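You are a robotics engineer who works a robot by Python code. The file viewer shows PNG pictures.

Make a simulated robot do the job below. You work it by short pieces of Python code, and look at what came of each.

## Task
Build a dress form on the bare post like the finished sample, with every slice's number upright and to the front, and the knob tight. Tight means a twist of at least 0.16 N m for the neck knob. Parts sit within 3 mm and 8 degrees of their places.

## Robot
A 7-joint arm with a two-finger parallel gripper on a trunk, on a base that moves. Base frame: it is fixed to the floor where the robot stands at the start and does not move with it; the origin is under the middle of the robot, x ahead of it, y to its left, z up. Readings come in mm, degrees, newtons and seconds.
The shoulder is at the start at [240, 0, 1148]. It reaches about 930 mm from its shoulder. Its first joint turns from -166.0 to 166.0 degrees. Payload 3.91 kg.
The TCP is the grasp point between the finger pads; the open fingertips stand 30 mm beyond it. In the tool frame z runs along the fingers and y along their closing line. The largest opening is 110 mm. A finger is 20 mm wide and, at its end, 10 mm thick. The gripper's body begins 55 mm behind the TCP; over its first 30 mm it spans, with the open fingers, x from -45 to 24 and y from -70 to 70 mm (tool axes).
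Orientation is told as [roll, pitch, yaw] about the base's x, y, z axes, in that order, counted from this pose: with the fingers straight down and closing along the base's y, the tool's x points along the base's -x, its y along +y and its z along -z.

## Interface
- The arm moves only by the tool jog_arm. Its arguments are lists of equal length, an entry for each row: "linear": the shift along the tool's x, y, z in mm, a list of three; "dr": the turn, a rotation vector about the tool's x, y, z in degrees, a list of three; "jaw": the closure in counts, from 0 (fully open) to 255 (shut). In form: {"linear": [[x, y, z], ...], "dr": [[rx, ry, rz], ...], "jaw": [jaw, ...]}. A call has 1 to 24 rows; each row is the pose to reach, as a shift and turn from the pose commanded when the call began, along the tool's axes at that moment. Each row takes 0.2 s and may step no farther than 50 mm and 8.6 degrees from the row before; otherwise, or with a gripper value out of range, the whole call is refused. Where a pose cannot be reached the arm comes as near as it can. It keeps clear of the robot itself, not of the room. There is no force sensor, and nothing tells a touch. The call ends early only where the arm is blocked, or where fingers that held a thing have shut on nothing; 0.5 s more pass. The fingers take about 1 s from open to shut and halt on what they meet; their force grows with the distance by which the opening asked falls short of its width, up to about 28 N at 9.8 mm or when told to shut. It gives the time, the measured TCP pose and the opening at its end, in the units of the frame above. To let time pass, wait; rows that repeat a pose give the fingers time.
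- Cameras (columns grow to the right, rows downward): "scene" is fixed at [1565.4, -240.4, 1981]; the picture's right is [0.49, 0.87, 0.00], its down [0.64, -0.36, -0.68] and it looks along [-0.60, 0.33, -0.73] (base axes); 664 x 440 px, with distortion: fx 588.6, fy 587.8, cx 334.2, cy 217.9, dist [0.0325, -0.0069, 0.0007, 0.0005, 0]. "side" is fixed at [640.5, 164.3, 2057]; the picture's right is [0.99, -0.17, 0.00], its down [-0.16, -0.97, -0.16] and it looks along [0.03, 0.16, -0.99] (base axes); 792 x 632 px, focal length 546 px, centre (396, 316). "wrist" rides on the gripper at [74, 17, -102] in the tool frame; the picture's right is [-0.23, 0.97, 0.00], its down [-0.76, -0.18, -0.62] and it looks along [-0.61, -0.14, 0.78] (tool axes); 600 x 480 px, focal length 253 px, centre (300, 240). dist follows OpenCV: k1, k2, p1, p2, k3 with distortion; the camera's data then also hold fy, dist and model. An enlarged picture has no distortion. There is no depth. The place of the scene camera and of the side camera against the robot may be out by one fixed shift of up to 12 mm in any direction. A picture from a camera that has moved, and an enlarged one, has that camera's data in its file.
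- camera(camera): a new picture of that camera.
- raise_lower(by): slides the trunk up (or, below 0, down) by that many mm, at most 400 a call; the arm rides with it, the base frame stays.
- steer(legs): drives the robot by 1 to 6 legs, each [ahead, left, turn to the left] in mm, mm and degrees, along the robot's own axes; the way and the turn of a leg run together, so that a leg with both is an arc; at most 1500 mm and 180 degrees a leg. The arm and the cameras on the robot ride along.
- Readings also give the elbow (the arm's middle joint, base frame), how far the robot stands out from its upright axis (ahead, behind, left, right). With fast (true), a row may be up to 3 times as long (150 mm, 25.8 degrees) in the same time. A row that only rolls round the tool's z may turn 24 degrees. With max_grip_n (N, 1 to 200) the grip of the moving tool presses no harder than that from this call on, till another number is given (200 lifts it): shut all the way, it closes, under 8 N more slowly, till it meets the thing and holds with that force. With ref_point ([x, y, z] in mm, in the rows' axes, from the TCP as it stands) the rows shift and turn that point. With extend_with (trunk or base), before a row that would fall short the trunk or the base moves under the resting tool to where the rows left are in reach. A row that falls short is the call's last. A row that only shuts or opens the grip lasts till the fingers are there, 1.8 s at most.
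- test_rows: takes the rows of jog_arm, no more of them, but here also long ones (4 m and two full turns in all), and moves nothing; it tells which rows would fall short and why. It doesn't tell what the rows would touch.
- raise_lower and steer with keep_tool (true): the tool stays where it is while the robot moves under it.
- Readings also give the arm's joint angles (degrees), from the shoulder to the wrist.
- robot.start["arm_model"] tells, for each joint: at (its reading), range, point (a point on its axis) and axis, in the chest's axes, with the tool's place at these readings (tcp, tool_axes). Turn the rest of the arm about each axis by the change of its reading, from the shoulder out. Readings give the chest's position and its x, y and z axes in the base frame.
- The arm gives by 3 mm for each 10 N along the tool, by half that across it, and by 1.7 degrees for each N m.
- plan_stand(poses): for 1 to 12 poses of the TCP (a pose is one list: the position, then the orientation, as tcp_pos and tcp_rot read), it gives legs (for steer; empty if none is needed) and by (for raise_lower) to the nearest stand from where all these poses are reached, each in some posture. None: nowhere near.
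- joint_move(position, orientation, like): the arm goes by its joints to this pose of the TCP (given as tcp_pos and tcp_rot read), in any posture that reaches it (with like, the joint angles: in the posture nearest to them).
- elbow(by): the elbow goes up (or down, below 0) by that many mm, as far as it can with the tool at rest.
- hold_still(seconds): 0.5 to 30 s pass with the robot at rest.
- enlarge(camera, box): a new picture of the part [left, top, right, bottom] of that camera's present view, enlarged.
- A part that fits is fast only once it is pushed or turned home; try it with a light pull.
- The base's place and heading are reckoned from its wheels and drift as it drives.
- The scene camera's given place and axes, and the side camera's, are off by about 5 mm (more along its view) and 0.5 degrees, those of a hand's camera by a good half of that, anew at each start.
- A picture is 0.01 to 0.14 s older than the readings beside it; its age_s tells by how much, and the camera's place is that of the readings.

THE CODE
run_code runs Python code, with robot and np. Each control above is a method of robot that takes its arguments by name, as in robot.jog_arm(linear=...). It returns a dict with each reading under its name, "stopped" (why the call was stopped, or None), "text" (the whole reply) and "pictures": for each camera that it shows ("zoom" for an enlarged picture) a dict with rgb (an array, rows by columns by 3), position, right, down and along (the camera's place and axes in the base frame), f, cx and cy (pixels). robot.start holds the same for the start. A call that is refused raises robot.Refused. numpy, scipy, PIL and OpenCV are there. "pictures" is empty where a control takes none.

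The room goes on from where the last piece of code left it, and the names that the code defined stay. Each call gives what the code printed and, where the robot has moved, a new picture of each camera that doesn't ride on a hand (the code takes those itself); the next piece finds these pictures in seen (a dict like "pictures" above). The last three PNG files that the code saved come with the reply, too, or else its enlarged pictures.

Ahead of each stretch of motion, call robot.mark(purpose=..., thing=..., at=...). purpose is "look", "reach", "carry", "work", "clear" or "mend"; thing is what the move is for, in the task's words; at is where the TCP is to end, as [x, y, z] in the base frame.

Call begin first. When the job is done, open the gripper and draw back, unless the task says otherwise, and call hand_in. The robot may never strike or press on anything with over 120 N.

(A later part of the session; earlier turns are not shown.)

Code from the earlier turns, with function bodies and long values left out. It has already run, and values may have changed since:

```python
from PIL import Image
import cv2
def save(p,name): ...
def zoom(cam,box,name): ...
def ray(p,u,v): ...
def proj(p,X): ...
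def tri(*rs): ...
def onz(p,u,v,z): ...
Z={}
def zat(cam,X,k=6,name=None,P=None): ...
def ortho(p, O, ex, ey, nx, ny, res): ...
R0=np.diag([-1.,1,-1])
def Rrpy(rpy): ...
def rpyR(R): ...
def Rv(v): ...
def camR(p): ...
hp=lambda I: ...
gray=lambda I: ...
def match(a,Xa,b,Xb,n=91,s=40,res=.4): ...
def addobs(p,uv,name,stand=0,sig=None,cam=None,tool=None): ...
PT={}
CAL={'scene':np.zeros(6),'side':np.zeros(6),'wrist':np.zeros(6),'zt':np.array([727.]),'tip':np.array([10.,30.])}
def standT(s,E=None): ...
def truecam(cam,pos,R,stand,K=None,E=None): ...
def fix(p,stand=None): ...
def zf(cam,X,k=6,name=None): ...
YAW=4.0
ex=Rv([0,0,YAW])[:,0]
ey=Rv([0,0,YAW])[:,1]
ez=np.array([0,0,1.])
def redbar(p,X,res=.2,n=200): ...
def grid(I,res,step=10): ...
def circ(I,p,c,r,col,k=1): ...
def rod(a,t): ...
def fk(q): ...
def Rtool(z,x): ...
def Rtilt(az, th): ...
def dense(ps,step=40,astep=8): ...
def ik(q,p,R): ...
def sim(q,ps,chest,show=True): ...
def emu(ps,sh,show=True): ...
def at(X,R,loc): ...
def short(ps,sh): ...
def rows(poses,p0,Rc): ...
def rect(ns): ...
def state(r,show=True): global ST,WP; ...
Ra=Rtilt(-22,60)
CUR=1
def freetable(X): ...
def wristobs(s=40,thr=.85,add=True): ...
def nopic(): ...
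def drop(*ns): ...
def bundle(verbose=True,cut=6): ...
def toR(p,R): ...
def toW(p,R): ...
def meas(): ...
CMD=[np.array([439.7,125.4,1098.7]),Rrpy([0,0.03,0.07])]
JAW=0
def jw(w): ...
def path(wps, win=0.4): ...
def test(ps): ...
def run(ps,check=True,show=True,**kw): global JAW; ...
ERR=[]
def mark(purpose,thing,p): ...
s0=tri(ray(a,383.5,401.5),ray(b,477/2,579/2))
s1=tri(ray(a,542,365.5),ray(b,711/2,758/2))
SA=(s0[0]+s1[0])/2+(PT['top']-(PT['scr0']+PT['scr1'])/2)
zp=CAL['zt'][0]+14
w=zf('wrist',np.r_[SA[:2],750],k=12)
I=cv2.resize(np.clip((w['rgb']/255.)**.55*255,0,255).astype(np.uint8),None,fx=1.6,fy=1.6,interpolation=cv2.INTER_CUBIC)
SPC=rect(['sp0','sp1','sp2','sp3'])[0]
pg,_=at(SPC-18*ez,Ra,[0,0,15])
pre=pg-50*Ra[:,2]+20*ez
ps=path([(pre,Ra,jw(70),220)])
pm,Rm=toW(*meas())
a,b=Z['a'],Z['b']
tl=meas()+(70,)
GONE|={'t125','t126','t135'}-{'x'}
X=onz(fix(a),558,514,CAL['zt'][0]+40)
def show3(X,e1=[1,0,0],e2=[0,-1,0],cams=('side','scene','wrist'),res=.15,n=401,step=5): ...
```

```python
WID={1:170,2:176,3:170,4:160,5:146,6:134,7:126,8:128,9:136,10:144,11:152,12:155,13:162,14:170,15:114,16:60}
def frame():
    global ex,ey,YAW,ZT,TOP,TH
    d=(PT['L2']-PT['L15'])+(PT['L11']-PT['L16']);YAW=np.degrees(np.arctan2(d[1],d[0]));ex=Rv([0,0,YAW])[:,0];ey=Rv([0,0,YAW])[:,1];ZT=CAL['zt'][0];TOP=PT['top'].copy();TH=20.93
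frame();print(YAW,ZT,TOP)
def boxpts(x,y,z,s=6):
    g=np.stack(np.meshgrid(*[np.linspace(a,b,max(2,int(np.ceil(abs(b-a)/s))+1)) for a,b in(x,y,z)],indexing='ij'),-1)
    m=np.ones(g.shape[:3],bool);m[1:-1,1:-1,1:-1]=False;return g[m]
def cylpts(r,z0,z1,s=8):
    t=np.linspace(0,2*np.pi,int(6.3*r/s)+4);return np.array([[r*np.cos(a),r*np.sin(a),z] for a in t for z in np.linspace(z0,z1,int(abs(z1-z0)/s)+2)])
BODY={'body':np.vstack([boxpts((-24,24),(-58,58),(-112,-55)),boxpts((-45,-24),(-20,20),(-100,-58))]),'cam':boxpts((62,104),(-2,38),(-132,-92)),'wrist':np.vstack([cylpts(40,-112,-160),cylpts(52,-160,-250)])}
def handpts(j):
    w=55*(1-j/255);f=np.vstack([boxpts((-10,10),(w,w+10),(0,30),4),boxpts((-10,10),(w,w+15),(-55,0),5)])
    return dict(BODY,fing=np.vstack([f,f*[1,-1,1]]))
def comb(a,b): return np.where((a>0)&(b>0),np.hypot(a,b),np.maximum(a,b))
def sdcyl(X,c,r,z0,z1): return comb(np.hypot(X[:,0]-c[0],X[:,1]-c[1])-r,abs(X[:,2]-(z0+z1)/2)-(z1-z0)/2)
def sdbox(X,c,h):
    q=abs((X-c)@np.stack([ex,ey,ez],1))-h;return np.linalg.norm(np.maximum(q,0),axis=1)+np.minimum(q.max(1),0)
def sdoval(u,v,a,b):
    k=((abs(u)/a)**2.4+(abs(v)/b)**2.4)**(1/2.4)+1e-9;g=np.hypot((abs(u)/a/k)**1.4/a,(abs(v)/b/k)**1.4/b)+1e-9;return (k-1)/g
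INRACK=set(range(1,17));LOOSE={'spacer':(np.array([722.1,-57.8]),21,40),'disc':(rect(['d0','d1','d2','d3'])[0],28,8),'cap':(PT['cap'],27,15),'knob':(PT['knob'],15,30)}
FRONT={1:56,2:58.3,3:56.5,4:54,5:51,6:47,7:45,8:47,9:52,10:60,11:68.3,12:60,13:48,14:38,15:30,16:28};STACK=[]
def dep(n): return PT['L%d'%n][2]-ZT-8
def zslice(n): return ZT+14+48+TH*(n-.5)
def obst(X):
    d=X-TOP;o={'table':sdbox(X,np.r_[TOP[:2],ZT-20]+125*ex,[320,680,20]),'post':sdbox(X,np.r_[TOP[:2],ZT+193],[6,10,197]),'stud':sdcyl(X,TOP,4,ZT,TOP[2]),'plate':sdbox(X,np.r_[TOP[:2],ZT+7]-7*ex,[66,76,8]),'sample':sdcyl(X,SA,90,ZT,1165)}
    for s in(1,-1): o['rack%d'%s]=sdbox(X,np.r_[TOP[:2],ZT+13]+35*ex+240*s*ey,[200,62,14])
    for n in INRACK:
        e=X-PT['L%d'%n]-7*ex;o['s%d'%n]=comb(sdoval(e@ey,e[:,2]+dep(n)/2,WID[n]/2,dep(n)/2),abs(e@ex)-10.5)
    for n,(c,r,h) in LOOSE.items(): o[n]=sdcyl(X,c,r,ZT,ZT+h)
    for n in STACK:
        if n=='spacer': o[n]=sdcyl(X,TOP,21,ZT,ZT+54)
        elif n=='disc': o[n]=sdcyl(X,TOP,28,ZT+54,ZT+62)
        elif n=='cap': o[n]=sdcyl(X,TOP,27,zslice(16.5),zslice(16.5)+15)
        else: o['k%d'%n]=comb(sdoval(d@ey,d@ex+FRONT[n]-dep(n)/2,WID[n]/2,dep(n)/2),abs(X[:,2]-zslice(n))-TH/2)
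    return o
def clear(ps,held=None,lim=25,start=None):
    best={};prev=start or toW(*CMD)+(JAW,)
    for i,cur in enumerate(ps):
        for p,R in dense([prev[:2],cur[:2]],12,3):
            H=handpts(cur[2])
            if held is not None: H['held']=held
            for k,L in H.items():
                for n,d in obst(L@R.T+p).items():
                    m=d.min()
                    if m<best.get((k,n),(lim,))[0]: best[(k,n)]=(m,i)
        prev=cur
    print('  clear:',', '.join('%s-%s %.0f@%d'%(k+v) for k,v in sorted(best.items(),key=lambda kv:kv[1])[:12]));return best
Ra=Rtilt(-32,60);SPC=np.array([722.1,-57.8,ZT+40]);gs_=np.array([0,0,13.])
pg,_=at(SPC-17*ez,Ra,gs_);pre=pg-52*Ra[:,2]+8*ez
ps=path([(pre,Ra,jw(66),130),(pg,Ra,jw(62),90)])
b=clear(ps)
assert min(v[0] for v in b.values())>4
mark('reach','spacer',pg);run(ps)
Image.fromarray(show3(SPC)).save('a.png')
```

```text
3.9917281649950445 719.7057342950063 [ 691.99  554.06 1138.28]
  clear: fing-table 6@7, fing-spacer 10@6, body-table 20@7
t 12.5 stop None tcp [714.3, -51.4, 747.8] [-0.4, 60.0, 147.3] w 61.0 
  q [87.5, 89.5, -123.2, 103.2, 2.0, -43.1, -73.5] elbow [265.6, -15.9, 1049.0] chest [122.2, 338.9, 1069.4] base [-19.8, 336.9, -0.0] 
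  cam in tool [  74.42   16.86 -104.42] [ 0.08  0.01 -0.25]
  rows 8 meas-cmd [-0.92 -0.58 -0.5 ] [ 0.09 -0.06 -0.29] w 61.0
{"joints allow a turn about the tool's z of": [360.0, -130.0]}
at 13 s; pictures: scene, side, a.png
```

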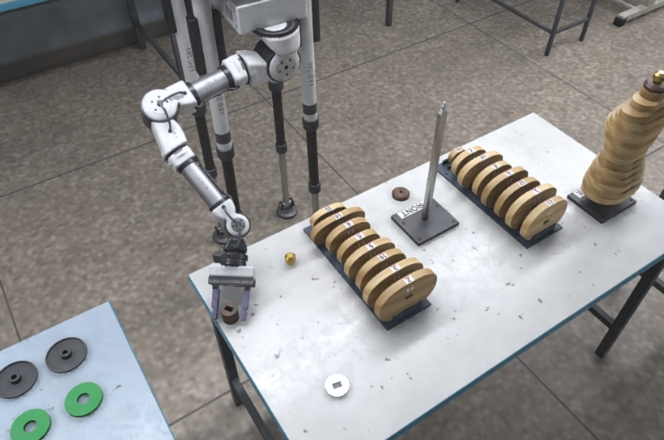

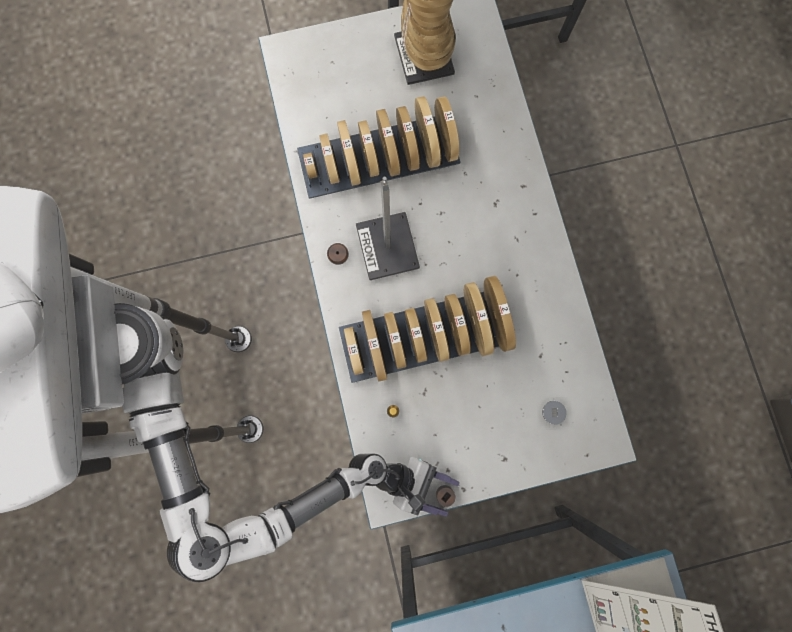

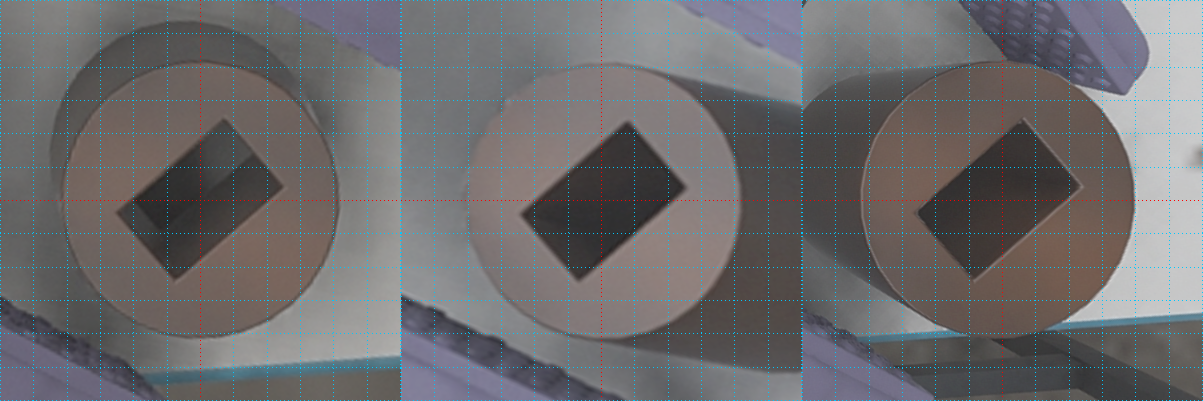

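```python
def grip(j=255,**kw):
    p,R=toW(*CMD);return run([(p,R,j)],check=False,show=False,**kw)
def rebias():
    global ERR
    e=np.mean([x[0] for x in ERR],0);r=np.mean([x[1] for x in ERR],0)
    CMD[0]=CMD[0]+e;CMD[1]=Rv(r)@CMD[1];ERR=[(a-e,b-r) for a,b in ERR]
grip();rebias()
pg,Ra=toW(*CMD);loc=Ra.T@(SPC-pg);LOOSE.pop('spacer')
held=(cylpts(21,-40,0,5)+SPC-pg)@Ra
Rb=Rv([0,0,90+YAW-40.8])@Ra
pb,_=at(TOP+50*ez,Rb,loc)
ps=path([(pg+45*ez,Ra,255,120),(pb+[0,-75,12],Rb,255,235),(pb+[0,-15,8],Rb,255,180),(pb,Rb,255,80)])
b=clear(ps,held)
assert 35<ST['gripper_width']<43 and min(v[0] for k,v in b.items() if k[1]!='table')>6
mark('carry','spacer',at(np.r_[TOP[:2],ZT+54],Rb,loc)[0]);run(ps)
Image.fromarray(show3(TOP+50*ez,ex,-ey)).save('a.png');zf('scene',TOP+20*ez,name='b.png');save(WP,'c.png')
```

```text
rows 1 meas-cmd [-0.97 -0.64 -0.5 ] [ 0.09 -0.06 -0.3 ] w 41.2
{"joints allow a turn about the tool's z of": [360.0, -130.0]}
  clear: held-table 6@0, fing-table 11@0, held-stud 15@19, fing-stud 16@20
t 18.7 stop None tcp [682.9, 550.9, 1177.1] [-0.3, 60.0, -158.9] w 41.2 
  q [42.7, 108.4, -62.4, 125.9, 65.4, -77.4, -109.2] elbow [489.1, 135.6, 1198.9] chest [122.2, 338.9, 1069.7] base [-19.8, 336.9, -0.0] 
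  cam in tool [  73.18   16.68 -104.34] [-0.11  0.07 -0.15]
  rows 21 meas-cmd [-1.21 -0.49  0.35] [ 0.04 -0.02  0.32] w 41.2
{"joints allow a turn about the tool's z of": [310.0, -70.0]}
at 19 s; pictures: scene, side, a.png, b.png, c.png
```

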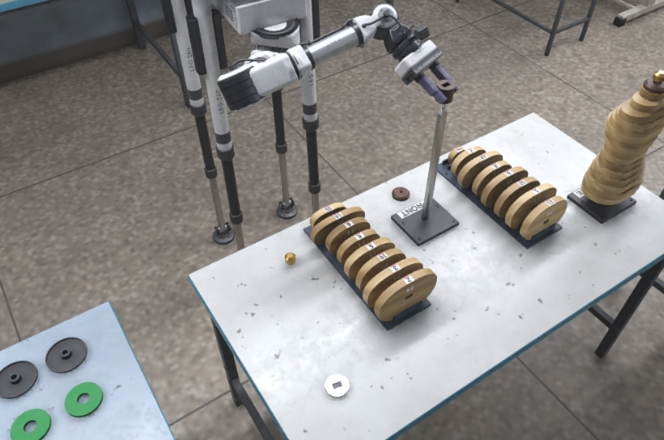

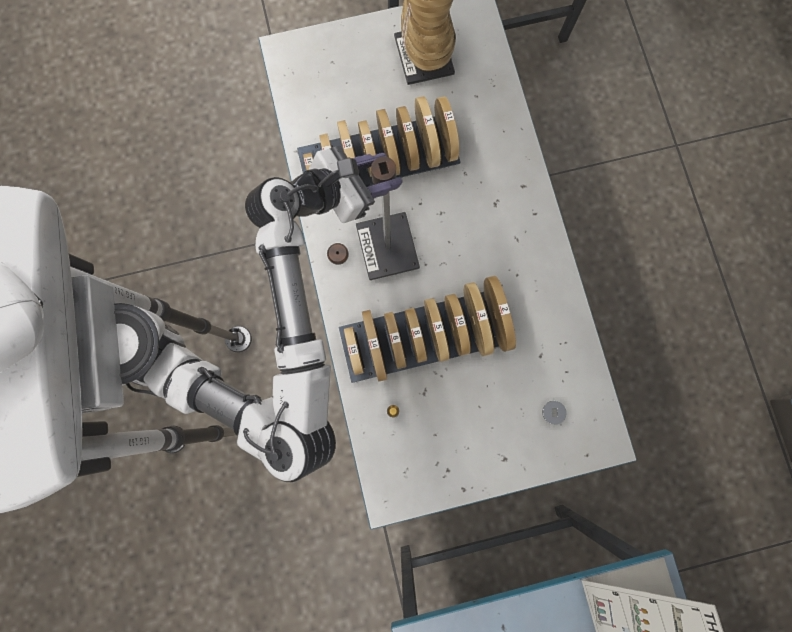

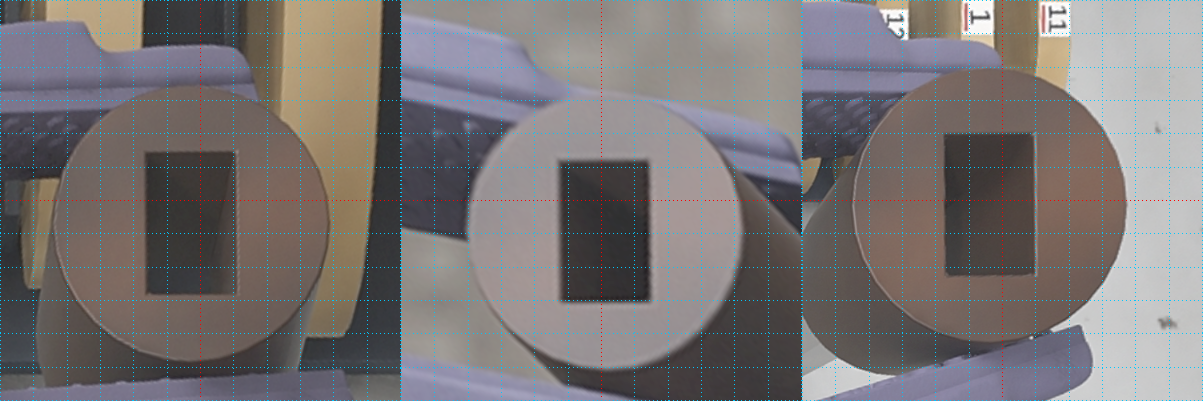

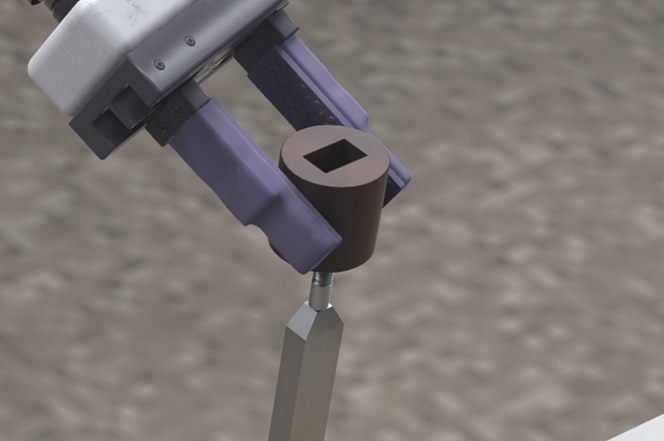

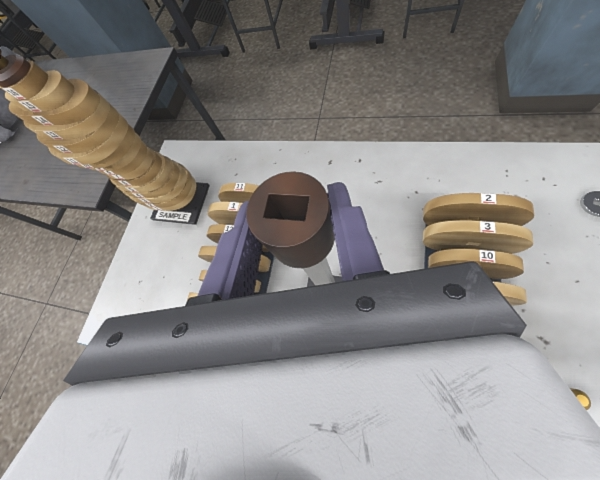

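```python
def findrect(p,X,rng=8,hx=6.65,hy=10.65,yaws=np.arange(-5,5.1,.5),e1=None,e2=None,res=.15):
    e1=ex if e1 is None else e1;e2=ey if e2 is None else e2
    m=int((hy+2.5)/res)*2+1;s=int(rng/res);n=m+2*s
    I=np.log(gray(ortho(p,X,e1,e2,n,n,res))+8);best=[]
    gx,gy=np.meshgrid(*[(np.arange(m)-(m-1)/2)*res]*2)
    for a in yaws:
        c,s_=np.cos(np.radians(a)),np.sin(np.radians(a));u,v=c*gx+s_*gy,-s_*gx+c*gy
        d=np.maximum(abs(u)-hx,abs(v)-hy);K=(d*np.exp(-d*d/(2*.4**2))).astype(np.float32);K[K>0]/=K[K>0].sum();K[K<0]/=-K[K<0].sum()
        r=cv2.matchTemplate(I,K,cv2.TM_CCORR);_,mx,_,(j,i)=cv2.minMaxLoc(r);best.append((mx,a,(j-s)*res,(i-s)*res))
    mx,a,du,dv=max(best);return X+du*e1+dv*e2,a,mx
HN=0
def hole(X,rng=8,wrist=False,**kw):
    global HN
    a,b=zf('side',X),zf('scene',X);Xa,ya,ma=findrect(a,X,rng,**kw);Xb,yb,mb=findrect(b,Xa,7,**kw)
    H,e=tri(ray(a,*proj(a,Xa)),ray(b,*proj(b,Xb)));d=H-TOP
    print('  hole rel post (%.2f %.2f %.1f) gap %.2f yaw %.1f %.1f score %.2f %.2f'%(d@ex,d@ey,d[2],e[0],ya,yb,ma,mb))
    if wrist:
        w=zf('wrist',H,k=2.5);Xw,yw,mw=findrect(w,H,6,**kw);print('  wrist',Xw-H,yw,mw);HN+=1;n='h%d'%HN;PT[n]=H
        addobs(a,proj(a,Xa),n);addobs(b,proj(b,Xb),n);addobs(w,proj(w,Xw),n,CUR,1.5e-3)
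    return H,(ya+yb)/2,e[0],min(ma,mb)
H,yw,_,_=hole(TOP+50*ez,wrist=True)
b=zf('scene',TOP+20*ez);tl=meas()+(41,);pm,Rm=toW(*meas());print([proj(b,pm+Rm@PT['g%d'%i]) for i in range(4)])
old=(TOP.copy(),toR(TOP,R0)[0])
wristobs(s=20);bundle();frame();print(old,TOP,toR(TOP,R0)[0])
H,yw,_,_=hole(TOP+50*ez);pc,Rc=toW(*CMD);print('pred',pc+Rc@loc-H)
w=zf('wrist',np.r_[SA[:2],990],k=2.6);X=np.r_[SA[:2],950];h=np.cross(X-w['position'],ez);h/=np.linalg.norm(h)
Image.fromarray(ortho(w,X,h,-ez,400,900,.6)).save('a.png')
X=TOP+25*ez;b=zf('scene',X);h=np.cross(ez,b['position']-X);h/=np.linalg.norm(h)
Image.fromarray(grid(ortho(b,X,h,-ez,501,701,.15),.15,5)).save('b.png')
```

```text
hole rel post (-1.37 -2.72 48.3) gap 0.04 yaw 0.5 0.5 score 0.61 1.04
  wrist [0.11 2.71 0.  ] 0.5 0.5917183756828308
[array([297.88, -40.74]), array([268.6, -18.2]), array([196.47,  37.47]), array([165.64,  61.59])]
24 t4(1.3,0.0) t5(1.4,0.4) t8(0.7,2.4) t100(0.7,2.4) t101(0.6,2.4) t102(1.3,2.4) t103(1.2,2.3) t104(1.4,2.1) t106(1.4,1.7) t110(1.5,1.5) t111(1.3,1.4) t112(1.1,1.4) t115(1.0,1.1) t116(1.2,1.1) t117(1.2,0.9) t119(1.2,0.2) t120(1.1,-0.1) t121(0.4,0.4) t123(0.7,0.0) L1(0.7,2.5) L2(0.8,0.9) L3(0.5,1.0) L10(0.3,1.0) L11(0.9,2.5)
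[  5.82   4.23 -10.03   0.01   0.07  -0.26] +- [2.07 2.8  1.35 0.02 0.02 0.15]
[  2.24   2.69 -11.64  -0.08  -0.15  -0.37] +- [1.39 1.14 1.35 0.03 0.03 0.14]
[ 3.04 -2.59 -1.71  0.15  0.02  0.02] +- [0.21 0.44 0.66 0.05 0.05 0.06]
zt 719.25 0.97 tip [ 9.79 29.88] stand [-1.02 -1.46 -0.04] [1.66 1.1  0.15] view [ 0.55 -0.73 -0.6   0.03  0.03  0.04] top [ 692.78  555.71 1138.69] [1.92 1.45 0.91]
rms 0.28 []
(array([ 691.99,  554.06, 1138.28]), array([ 693.63,  555.72, 1138.28])) [ 692.78  555.71 1138.69] [ 693.71  557.17 1138.69]
  hole rel post (-1.37 -2.57 48.3) gap 0.04 yaw 0.5 0.5 score 0.60 1.04
pred [1.1  1.21 1.32]
at 19 s; pictures: a.png, b.png
```

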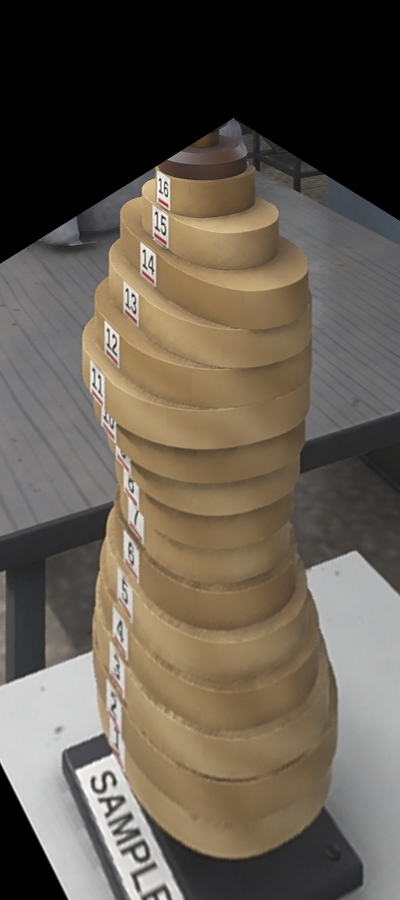

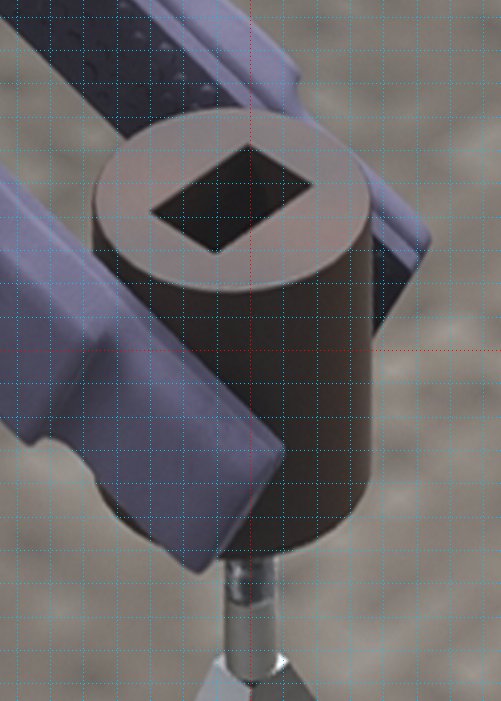

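```python
def aligned(H,yw,tilt=(0,0,0)):
    pc,Rc=toW(*CMD);l=Rc.T@(H-pc);R=Rv(np.array([0,0,-yw])-np.array(tilt))@Rc
    return (lambda z:np.r_[TOP[:2],z]-R@l),R
fz,R=aligned(H,yw);zend=ZT+54
print(fz(zend)[2],pg[2]+14)
ps=path([(fz(TOP[2]+40),R,255,30),(fz(TOP[2]-10),R,255,60),(fz(zend+20),R,255,170),(fz(zend),R,255,45)])
clear(ps);run(ps)
H,yw,_,_=hole(np.r_[TOP[:2],zend]);print(H[2]-ZT)
Image.fromarray(show3(np.r_[TOP[:2],zend],ex,-ey)).save('a.png');zf('scene',np.r_[TOP[:2],zend],name='b.png');
```

```text
763.4013618679901 762.5319921763754
  clear: fing-post -6@6, fing-stud -4@4, fing-plate 5@19, body-plate 19@19, fing-table 20@19, body-cap 25@19
t 23.2 stop None tcp [682.3, 554.3, 763.8] [-0.4, 60.0, -159.6] w 41.2 
  q [39.1, 76.8, -118.8, 126.0, -1.3, -68.4, -85.5] elbow [509.2, 146.4, 969.1] chest [122.3, 338.9, 1069.5] base [-19.8, 336.9, -0.0] 
  cam in tool [  73.48   18.6  -103.46] [ 0.09  0.06 -0.13]
  rows 20 meas-cmd [-2.25 -0.47  0.67] [0.14 0.02 0.28] w 41.2
{"joints allow a turn about the tool's z of": [340.0, -130.0]}
  hole rel post (-0.03 1.10 -366.2) gap 0.46 yaw -0.5 5.0 score 0.15 0.12
53.25346874222646
at 23 s; pictures: scene, side, a.png, b.png
```

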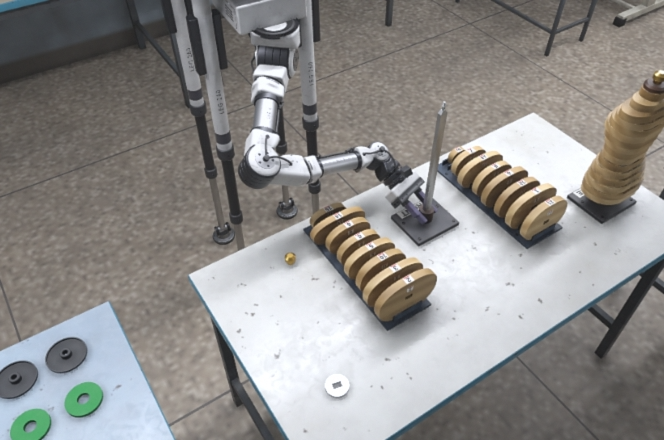

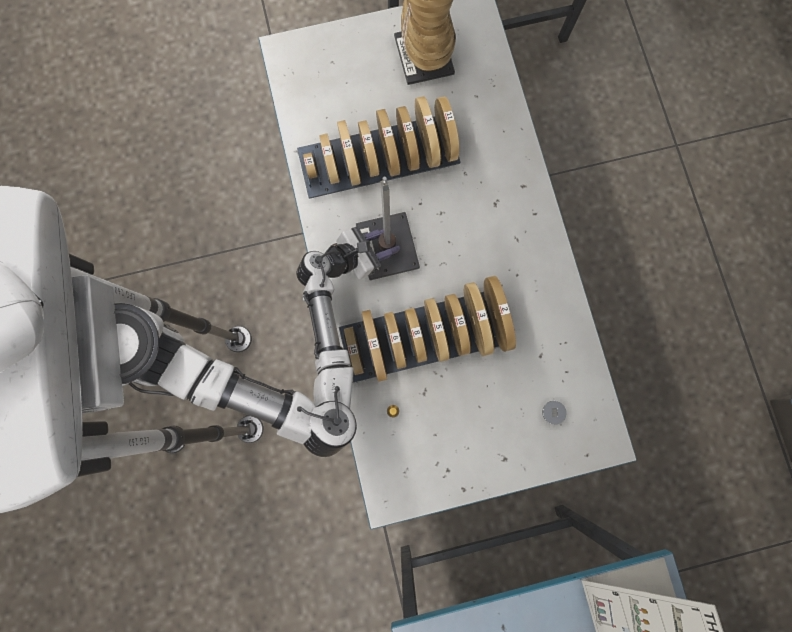

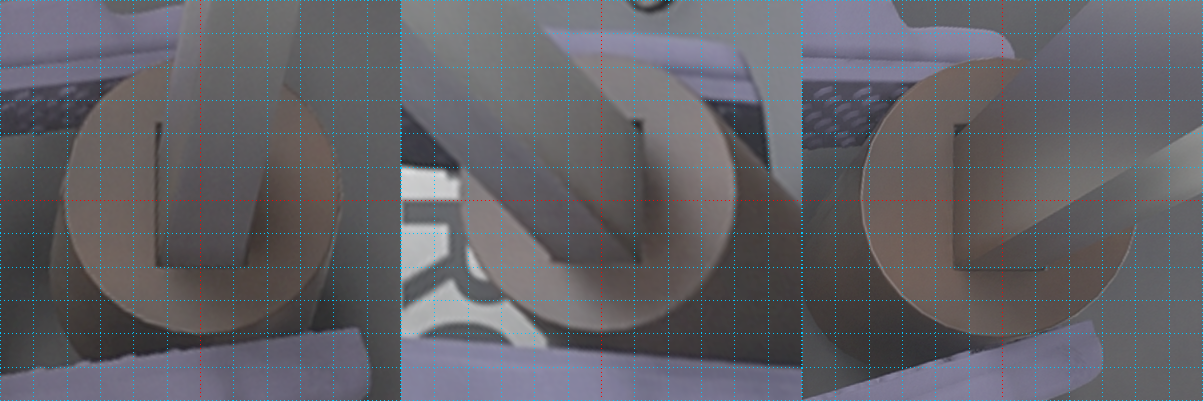

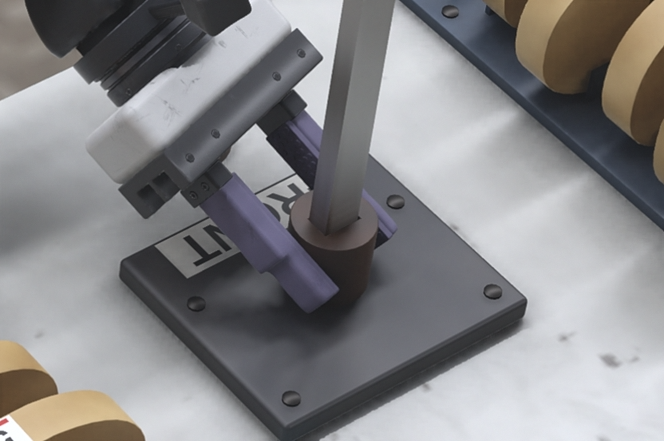

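```python
_hp0=handpts
def handpts(j): return _hp0(min(j,jw(ST['gripper_width'])) if j>254 else j)
STACK.append('spacer')
DC,da,db,_,_=rect(['d0','d1','d2','d3']);dyaw=(2*da+db)/3;LOOSE['disc']=(DC,28,8);print(DC,dyaw,ZT)
pc,Rc=toW(*CMD)
Rd=Rtilt(-10,55);hd=Rv([0,0,-10])[:,0]
pgd,_=at(np.r_[DC[:2],ZT+1.5]+2*hd,Rd,[-10,0,30]);pred=pgd+25*ez-15*hd
back=pc-62*Rc[:,2]+10*ez
ps=path([(back,Rc,jw(66),150),(np.array([625,455,915]),Rtilt(12,58),jw(72),235),(np.array([800,255,935]),Rtilt(-3,56),jw(76),235),(pred+[-25,15,45],Rd,jw(76),235),(pred,Rd,jw(76),140)])
ps=[(p,R,min(j,jw(66))) for p,R,j in ps]
b=clear(ps);print(test(ps),len(ps))
assert min(v[0] for k,v in b.items())>4
mark('clear','spacer',ps[2][0]);grip(jw(66));run(ps[:3])
mark('reach','steel disc',pgd)
ps=path([(np.array([625,455,915]),Rtilt(12,58),jw(72),235),(np.array([800,255,935]),Rtilt(-3,56),jw(76),235),(pred+[-25,15,45],Rd,jw(76),235),(pred,Rd,jw(76),140)])
b=clear(ps);assert min(v[0] for k,v in b.items())>4
run(ps)
e1=Rv([0,0,dyaw-90])[:,0];e2=Rv([0,0,dyaw-90])[:,1]
H,yw,_,_=hole(DC,wrist=True,e1=e1,e2=e2,rng=3);print(H-DC)
Image.fromarray(show3(DC,res=.2)).save('a.png');save(WP,'b.png')
```

```text
[1015.7    82.64  727.37] 79.20603545298734 719.2519636324773
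  clear: fing-plate 10@0, fing-spacer 12@0, fing-post 21@1, fing-disc 22@20, body-plate 25@0, fing-table 25@0
would fall short: row 6, 7 (row 6: joint 4 at its end (1 is at the shoulder); short by 29.0 mm and 2.0 degrees; another posture of the arm reaches the last pose; with extend_with the robot looks for a place from which the rows are in reach) 21
  rows 1 meas-cmd [-2.35 -0.52  0.67] [0.14 0.03 0.29] w 66.0
{"joints allow a turn about the tool's z of": [340.0, -130.0]}
t 25.0 stop None tcp [641.5, 535.5, 800.1] [-0.4, 60.0, -160.1] w 66.0 
  q [42.8, 79.5, -118.2, 136.4, 0.3, -74.6, -85.9] elbow [498.9, 123.1, 989.3] chest [122.3, 338.9, 1069.5] base [-19.8, 336.9, -0.0] 
  cam in tool [  75.14   16.69 -101.98] [ 0.13 -0.04 -0.26]
  rows 3 meas-cmd [-2.06 -0.18  0.61] [ 0.1  -0.02  0.14] w 66.0
{"joints allow a turn about the tool's z of": [340.0, -140.0]}
  clear: fing-disc 22@17
Traceback (most recent call last):
  File "code31", line 17, in <module>
    run(ps)
    ~~~^^^^
  File "code21", line 65, in run
    if not t.startswith('every'): raise RuntimeError(t)
                                  ^^^^^^^^^^^^^^^^^^^^^
RuntimeError: would fall short: row 4, 5 (row 4: joint 4 at its end (1 is at the shoulder); short by 38.0 mm and 2.0 degrees; another posture of the arm reaches the last pose; with extend_with the robot looks for a place from which the rows are in reach)
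at 25 s; pictures: scene, side
```

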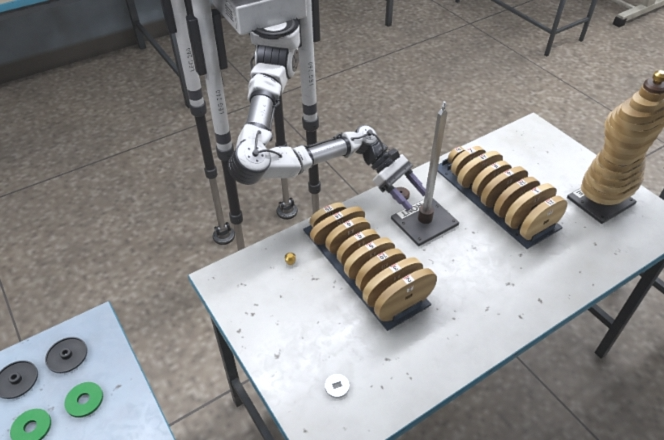

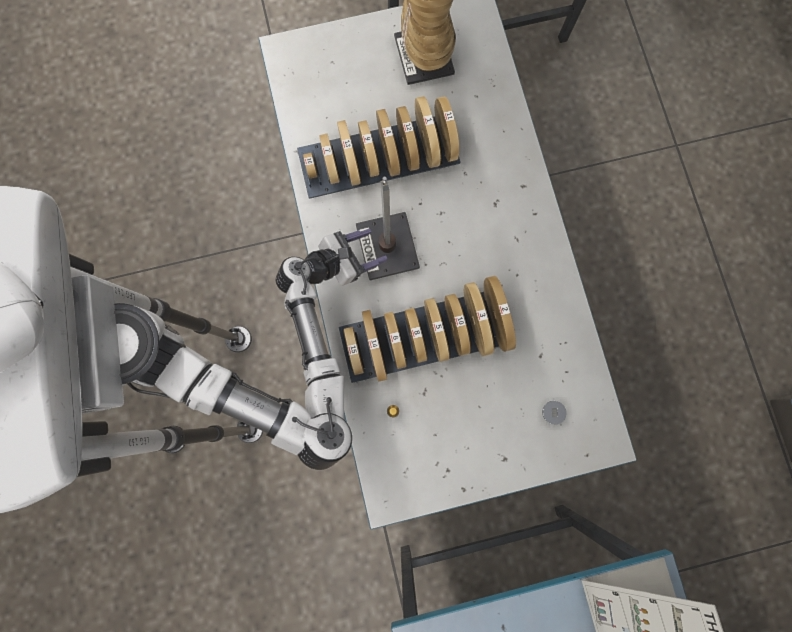

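```python
ps=path([(np.array([640,468,845]),Rtilt(14,58),jw(68),200),(np.array([700,410,900]),Rtilt(8,57),jw(70),235),(np.array([830,250,920]),Rtilt(-3,56),jw(76),235),(pred+[-25,15,45],Rd,jw(76),235),(pred,Rd,jw(76),140)])
b=clear(ps);assert min(v[0] for k,v in b.items())>6
run(ps)
e1=Rv([0,0,dyaw-90])[:,0];e2=Rv([0,0,dyaw-90])[:,1]
H,yw,_,_=hole(DC,e1=e1,e2=e2,rng=3);print(H-DC)
wristobs(s=20);bundle();frame()
DC,da,db,_,_=rect(['d0','d1','d2','d3'])
Image.fromarray(show3(DC,res=.2)).save('a.png')
pm,Rm=toW(*meas())
def overlay(p,name=None):
    pm,Rm=toW(*meas());I=p['rgb'].copy();w=ST['gripper_width']/2
    for L in [[x*9.8,y*w,29.9] for x in (1,-1) for y in (1,-1)]+[PT['g%d'%i] for i in range(4)]:
        u,v=proj(p,pm+Rm@L);print(np.round(L),(round(u,1),round(v,1)),end=' ');cv2.circle(I,(int(u),int(v)),1,(255,0,0),-1)
    print()
    if name: Image.fromarray(I).save(name)
    return I
Z['a']=zf('side',pm-20*Rm[:,2]);Z['b']=zf('scene',pm-20*Rm[:,2]);overlay(Z['a'],'b.png');overlay(Z['b'],'c.png');
```

```text
clear: fing-disc 22@17, fing-spacer 24@0
t 29.0 stop None tcp [985.9, 90.6, 771.8] [0.0, 55.0, 170.1] w 75.7 
  q [47.5, 85.4, -114.8, 58.3, 48.0, -20.8, -118.7] elbow [484.3, 99.6, 1025.9] chest [122.2, 338.9, 1069.5] base [-19.8, 336.9, -0.0] 
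  cam in tool [  73.47   17.73 -103.06] [-0.08  0.07 -0.1 ]
  rows 18 meas-cmd [-0.24  0.6   0.86] [-0.07 -0.02  0.05] w 75.7
{"joints allow a turn about the tool's z of": [360.0, -110.0]}
  hole rel post (289.03 -494.26 -411.7) gap 0.04 yaw 0.0 0.0 score 0.58 0.61
[-0.17  0.14 -0.41]
6 t4(-0.2,0.3) t5(-0.1,0.5) t14(0.1,-0.0) t118(-0.3,0.3) t119(-0.2,0.4) t128(-0.1,-0.2)
[  5.26   4.29 -10.39   0.01   0.07  -0.26] +- [1.85 2.78 1.2  0.02 0.02 0.14]
[  2.19   2.52 -12.03  -0.08  -0.15  -0.37] +- [1.37 1.1  1.18 0.03 0.03 0.14]
[ 3.03 -2.57 -1.76  0.15  0.03  0.02] +- [0.21 0.43 0.66 0.05 0.05 0.06]
zt 719.57 0.84 tip [ 9.79 29.82] stand [-0.96 -1.63 -0.04] [1.66 1.04 0.15] view [ 0.23  0.02 -0.22 -0.    0.01 -0.01] top [ 692.68  555.32 1138.79] [1.89 1.31 0.89]
rms 0.27 []
[10. 38. 30.] (np.float64(505.9), np.float64(416.4)) [ 10. -38.  30.] (np.float64(496.6), np.float64(217.3)) [-10.  38.  30.] (np.float64(464.7), np.float64(414.6)) [-10. -38.  30.] (np.float64(456.0), np.float64(217.9)) [ 23. -46. -63.] (np.float64(361.0), np.float64(191.3)) [ 23. -25. -63.] (np.float64(363.1), np.float64(248.6)) [ 23.  25. -63.] (np.float64(369.0), np.float64(388.1)) [ 23.  46. -63.] (np.float64(370.7), np.float64(445.9)) 
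[10. 38. 30.] (np.float64(275.2), np.float64(383.8)) [ 10. -38.  30.] (np.float64(465.7), np.float64(322.5)) [-10.  38.  30.] (np.float64(266.4), np.float64(378.4)) [-10. -38.  30.] (np.float64(454.3), np.float64(318.0)) [ 23. -46. -63.] (np.float64(426.3), np.float64(76.6)) [ 23. -25. -63.] (np.float64(374.1), np.float64(92.4)) [ 23.  25. -63.] (np.float64(246.7), np.float64(131.1)) [ 23.  46. -63.] (np.float64(193.6), np.float64(147.3))
at 29 s; pictures: scene, side, a.png, b.png, c.png
```

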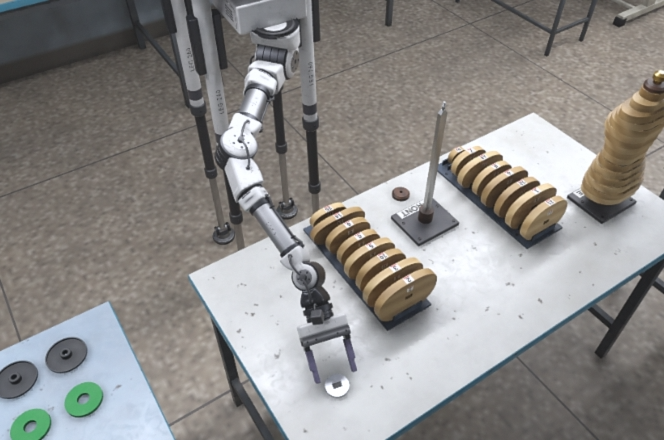

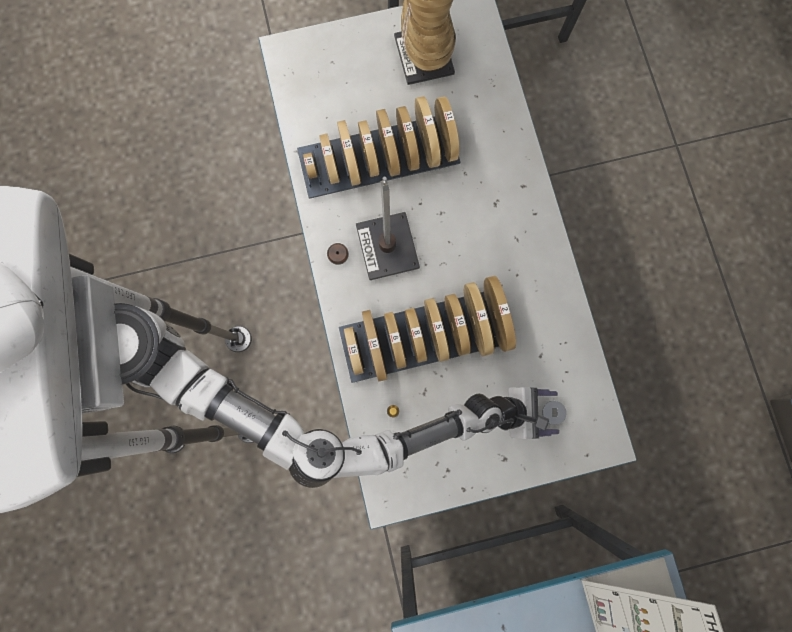

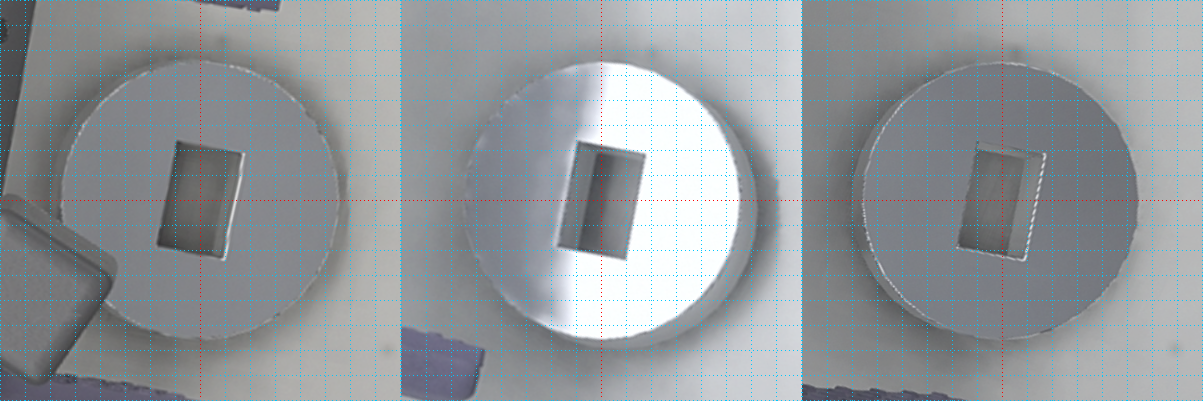

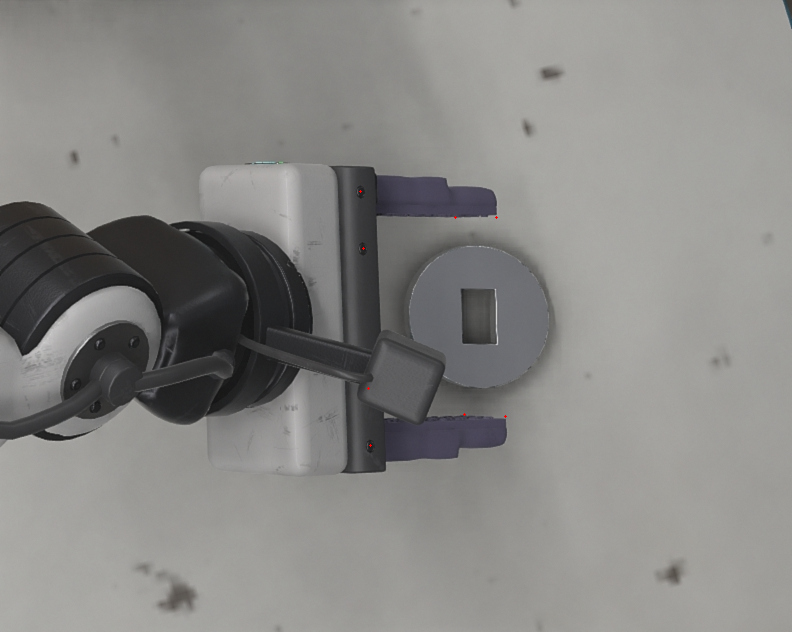

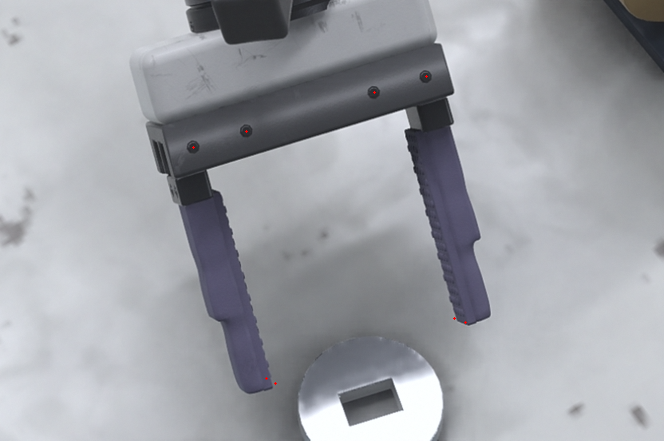

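```python
e=ERR[-1][0]
pgd,_=at(np.r_[DC[:2],ZT+1.2]+2*hd,Rd,[-10,0,30]);loc=Rd.T@(DC-pgd);held=(cylpts(28,-8,0,5)+DC-pgd)@Rd
mark('reach','steel disc',pgd)
run(path([(pgd-e,Rd,jw(70),70)]));grip();print(ST['gripper_width'])
LOOSE.pop('disc')
assert 50<ST['gripper_width']<57
Rb=Rv([0,0,90+YAW-dyaw])@Rd
pb,_=at(TOP+16*ez,Rb,loc)
ps=path([(pgd+[-3,0,40],Rd,255,100),(np.array([900,215,930]),Rtilt(-5,55),255,235),(pb+[25,-70,12],Rb,255,235),(pb+[5,-15,9],Rb,255,180),(pb,Rb,255,80)])
b=clear(ps,held)
assert min(v[0] for k,v in b.items() if k[1]!='table')>6
mark('carry','steel disc',at(np.r_[TOP[:2],ZT+62],Rb,loc)[0]);run(ps)
H,yw,_,_=hole(TOP+16*ez)
Image.fromarray(show3(H,ex,-ey,res=.2)).save('a.png');overlay(zf('scene',TOP+30*ez),'b.png');overlay(zf('side',TOP+30*ez),'c.png');
```

```text
t 30.4 stop None tcp [999.9, 87.4, 746.3] [0.2, 55.0, 170.3] w 69.7 
  q [42.7, 82.9, -117.2, 49.1, 53.7, -16.5, -123.1] elbow [502.7, 120.8, 1007.6] chest [122.2, 338.9, 1069.5] base [-19.8, 336.9, -0.0] 
  cam in tool [  74.03   14.59 -103.43] [-0.15  0.06 -0.09]
  rows 5 meas-cmd [-0.63  2.08  1.54] [-0.2   0.    0.06] w 69.7
{"joints allow a turn about the tool's z of": [360.0, -100.0]}
  rows 1 meas-cmd [-0.62  2.15  1.54] [-0.2   0.   -0.01] w 54.7
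{"joints allow a turn about the tool's z of": [360.0, -100.0]}
54.7
  clear: held-table 4@0, fing-table 5@0, held-stud 16@18, fing-stud 18@18
t 36.2 stop None tcp [674.1, 554.8, 1173.3] [0.1, 54.7, -175.0] w 54.7 
  q [32.7, 110.9, -63.8, 121.2, 66.4, -96.6, -97.2] elbow [513.9, 188.2, 1212.9] chest [122.2, 338.9, 1069.4] base [-19.8, 336.9, -0.0] 
  cam in tool [  74.91   17.41 -102.7 ] [-0.03  0.2  -0.15]
  rows 21 meas-cmd [-2.51 -0.78  0.75] [-0.14  0.19  0.12] w 54.7
{"joints allow a turn about the tool's z of": [280.0, -80.0]}
  hole rel post (-1.54 -1.30 14.3) gap 0.08 yaw 0.0 0.0 score 0.68 0.63
[10. 27. 30.] (np.float64(298.5), np.float64(265.1)) [ 10. -27.  30.] (np.float64(404.7), np.float64(218.7)) [-10.  27.  30.] (np.float64(273.9), np.float64(285.1)) [-10. -27.  30.] (np.float64(379.0), np.float64(238.9)) [ 23. -46. -63.] (np.float64(346.9), np.float64(-19.4)) [ 23. -25. -63.] (np.float64(306.3), np.float64(-3.2)) [ 23.  25. -63.] (np.float64(206.8), np.float64(36.4)) [ 23.  46. -63.] (np.float64(164.8), np.float64(53.6)) 
[10. 27. 30.] (np.float64(459.3), np.float64(401.3)) [ 10. -27.  30.] (np.float64(410.5), np.float64(225.8)) [-10.  27.  30.] (np.float64(421.4), np.float64(432.8)) [-10. -27.  30.] (np.float64(373.7), np.float64(260.0)) [ 23. -46. -63.] (np.float64(141.1), np.float64(114.6)) [ 23. -25. -63.] (np.float64(159.8), np.float64(185.7)) [ 23.  25. -63.] (np.float64(206.2), np.float64(358.9)) [ 23.  46. -63.] (np.float64(224.9), np.float64(431.5))
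at 36 s; pictures: scene, side, a.png, b.png, c.png
```

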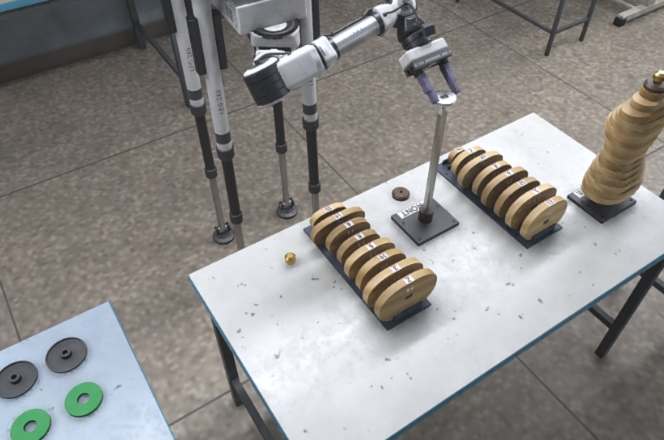

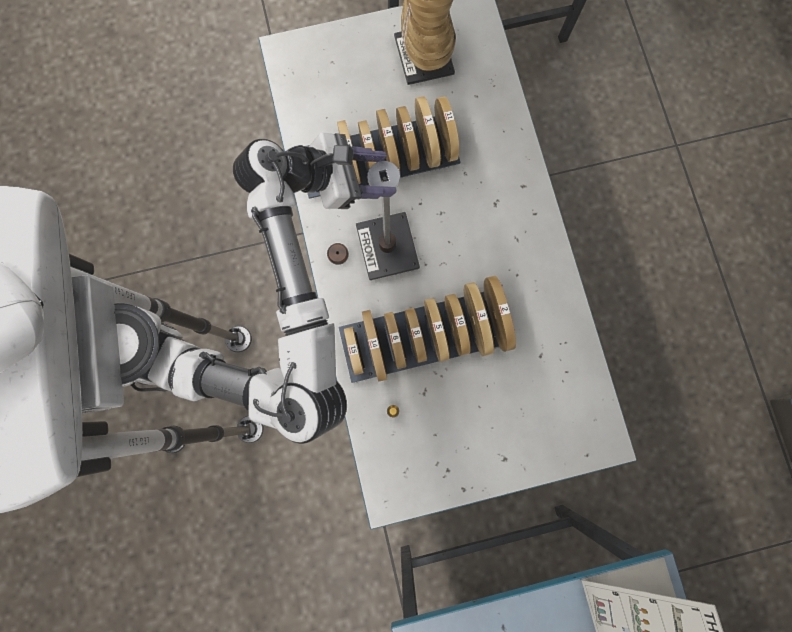

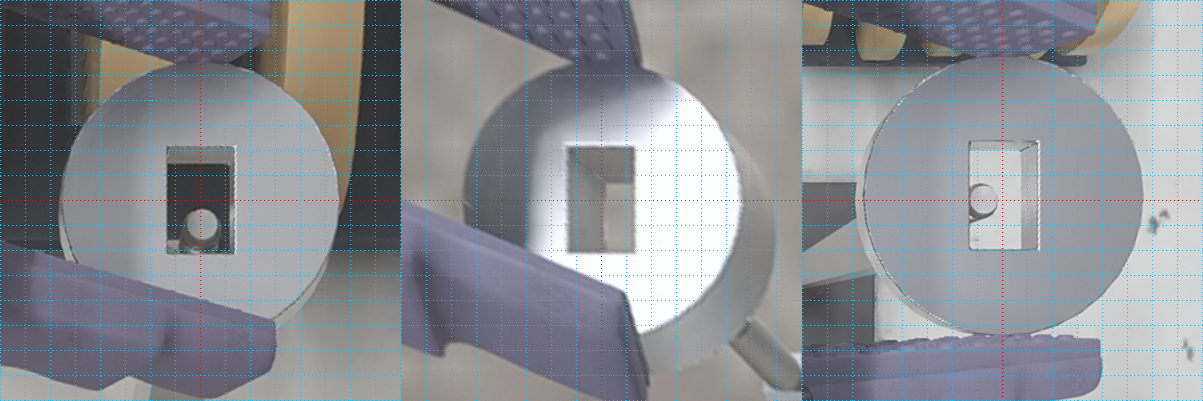

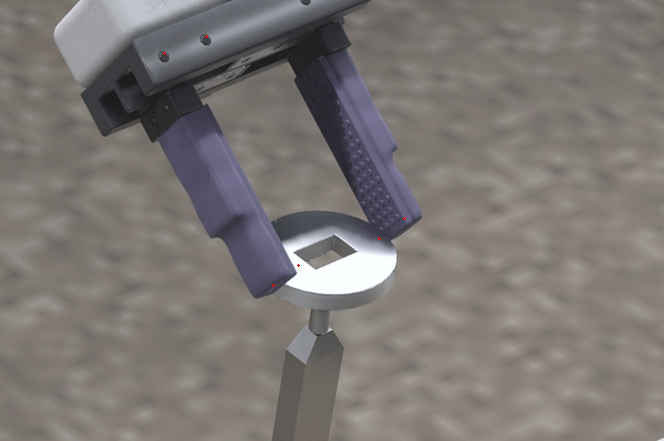

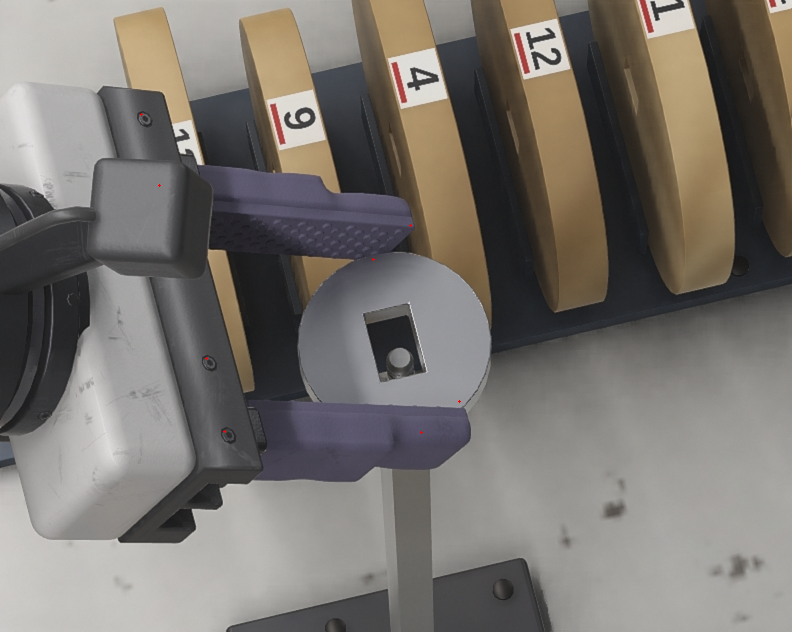

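```python
fz,R=aligned(H,yw);zend=ZT+62
ps=path([(fz(TOP[2]+7),R,255,30),(fz(TOP[2]-35),R,255,55),(fz(zend+20),R,255,160),(fz(zend),R,255,45)])
b=clear(ps);assert min(v[0] for k,v in b.items())>4
run(ps)
Image.fromarray(show3(np.r_[TOP[:2],zend],ex,-ey,res=.2)).save('a.png');zf('scene',np.r_[TOP[:2],zend],name='b.png');
```

```text
clear: fing-spacer 6@18, fing-post 16@5, fing-stud 22@3, cam-post 25@10
t 40.5 stop None tcp [677.9, 555.3, 801.1] [0.1, 54.6, -175.0] w 54.7 
  q [27.7, 86.9, -113.9, 127.2, 18.4, -86.4, -71.9] elbow [552.0, 201.1, 1034.7] chest [120.2, 340.2, 1067.3] base [-19.8, 336.9, -0.0] 
  cam in tool [  74.65   16.08 -103.12] [ 0.1   0.21 -0.18]
  rows 19 meas-cmd [-0.47 -1.    0.1 ] [-0.13  0.28  0.18] w 54.7
{"joints allow a turn about the tool's z of": [320.0, -140.0]}
at 40 s; pictures: scene, side, a.png, b.png
```

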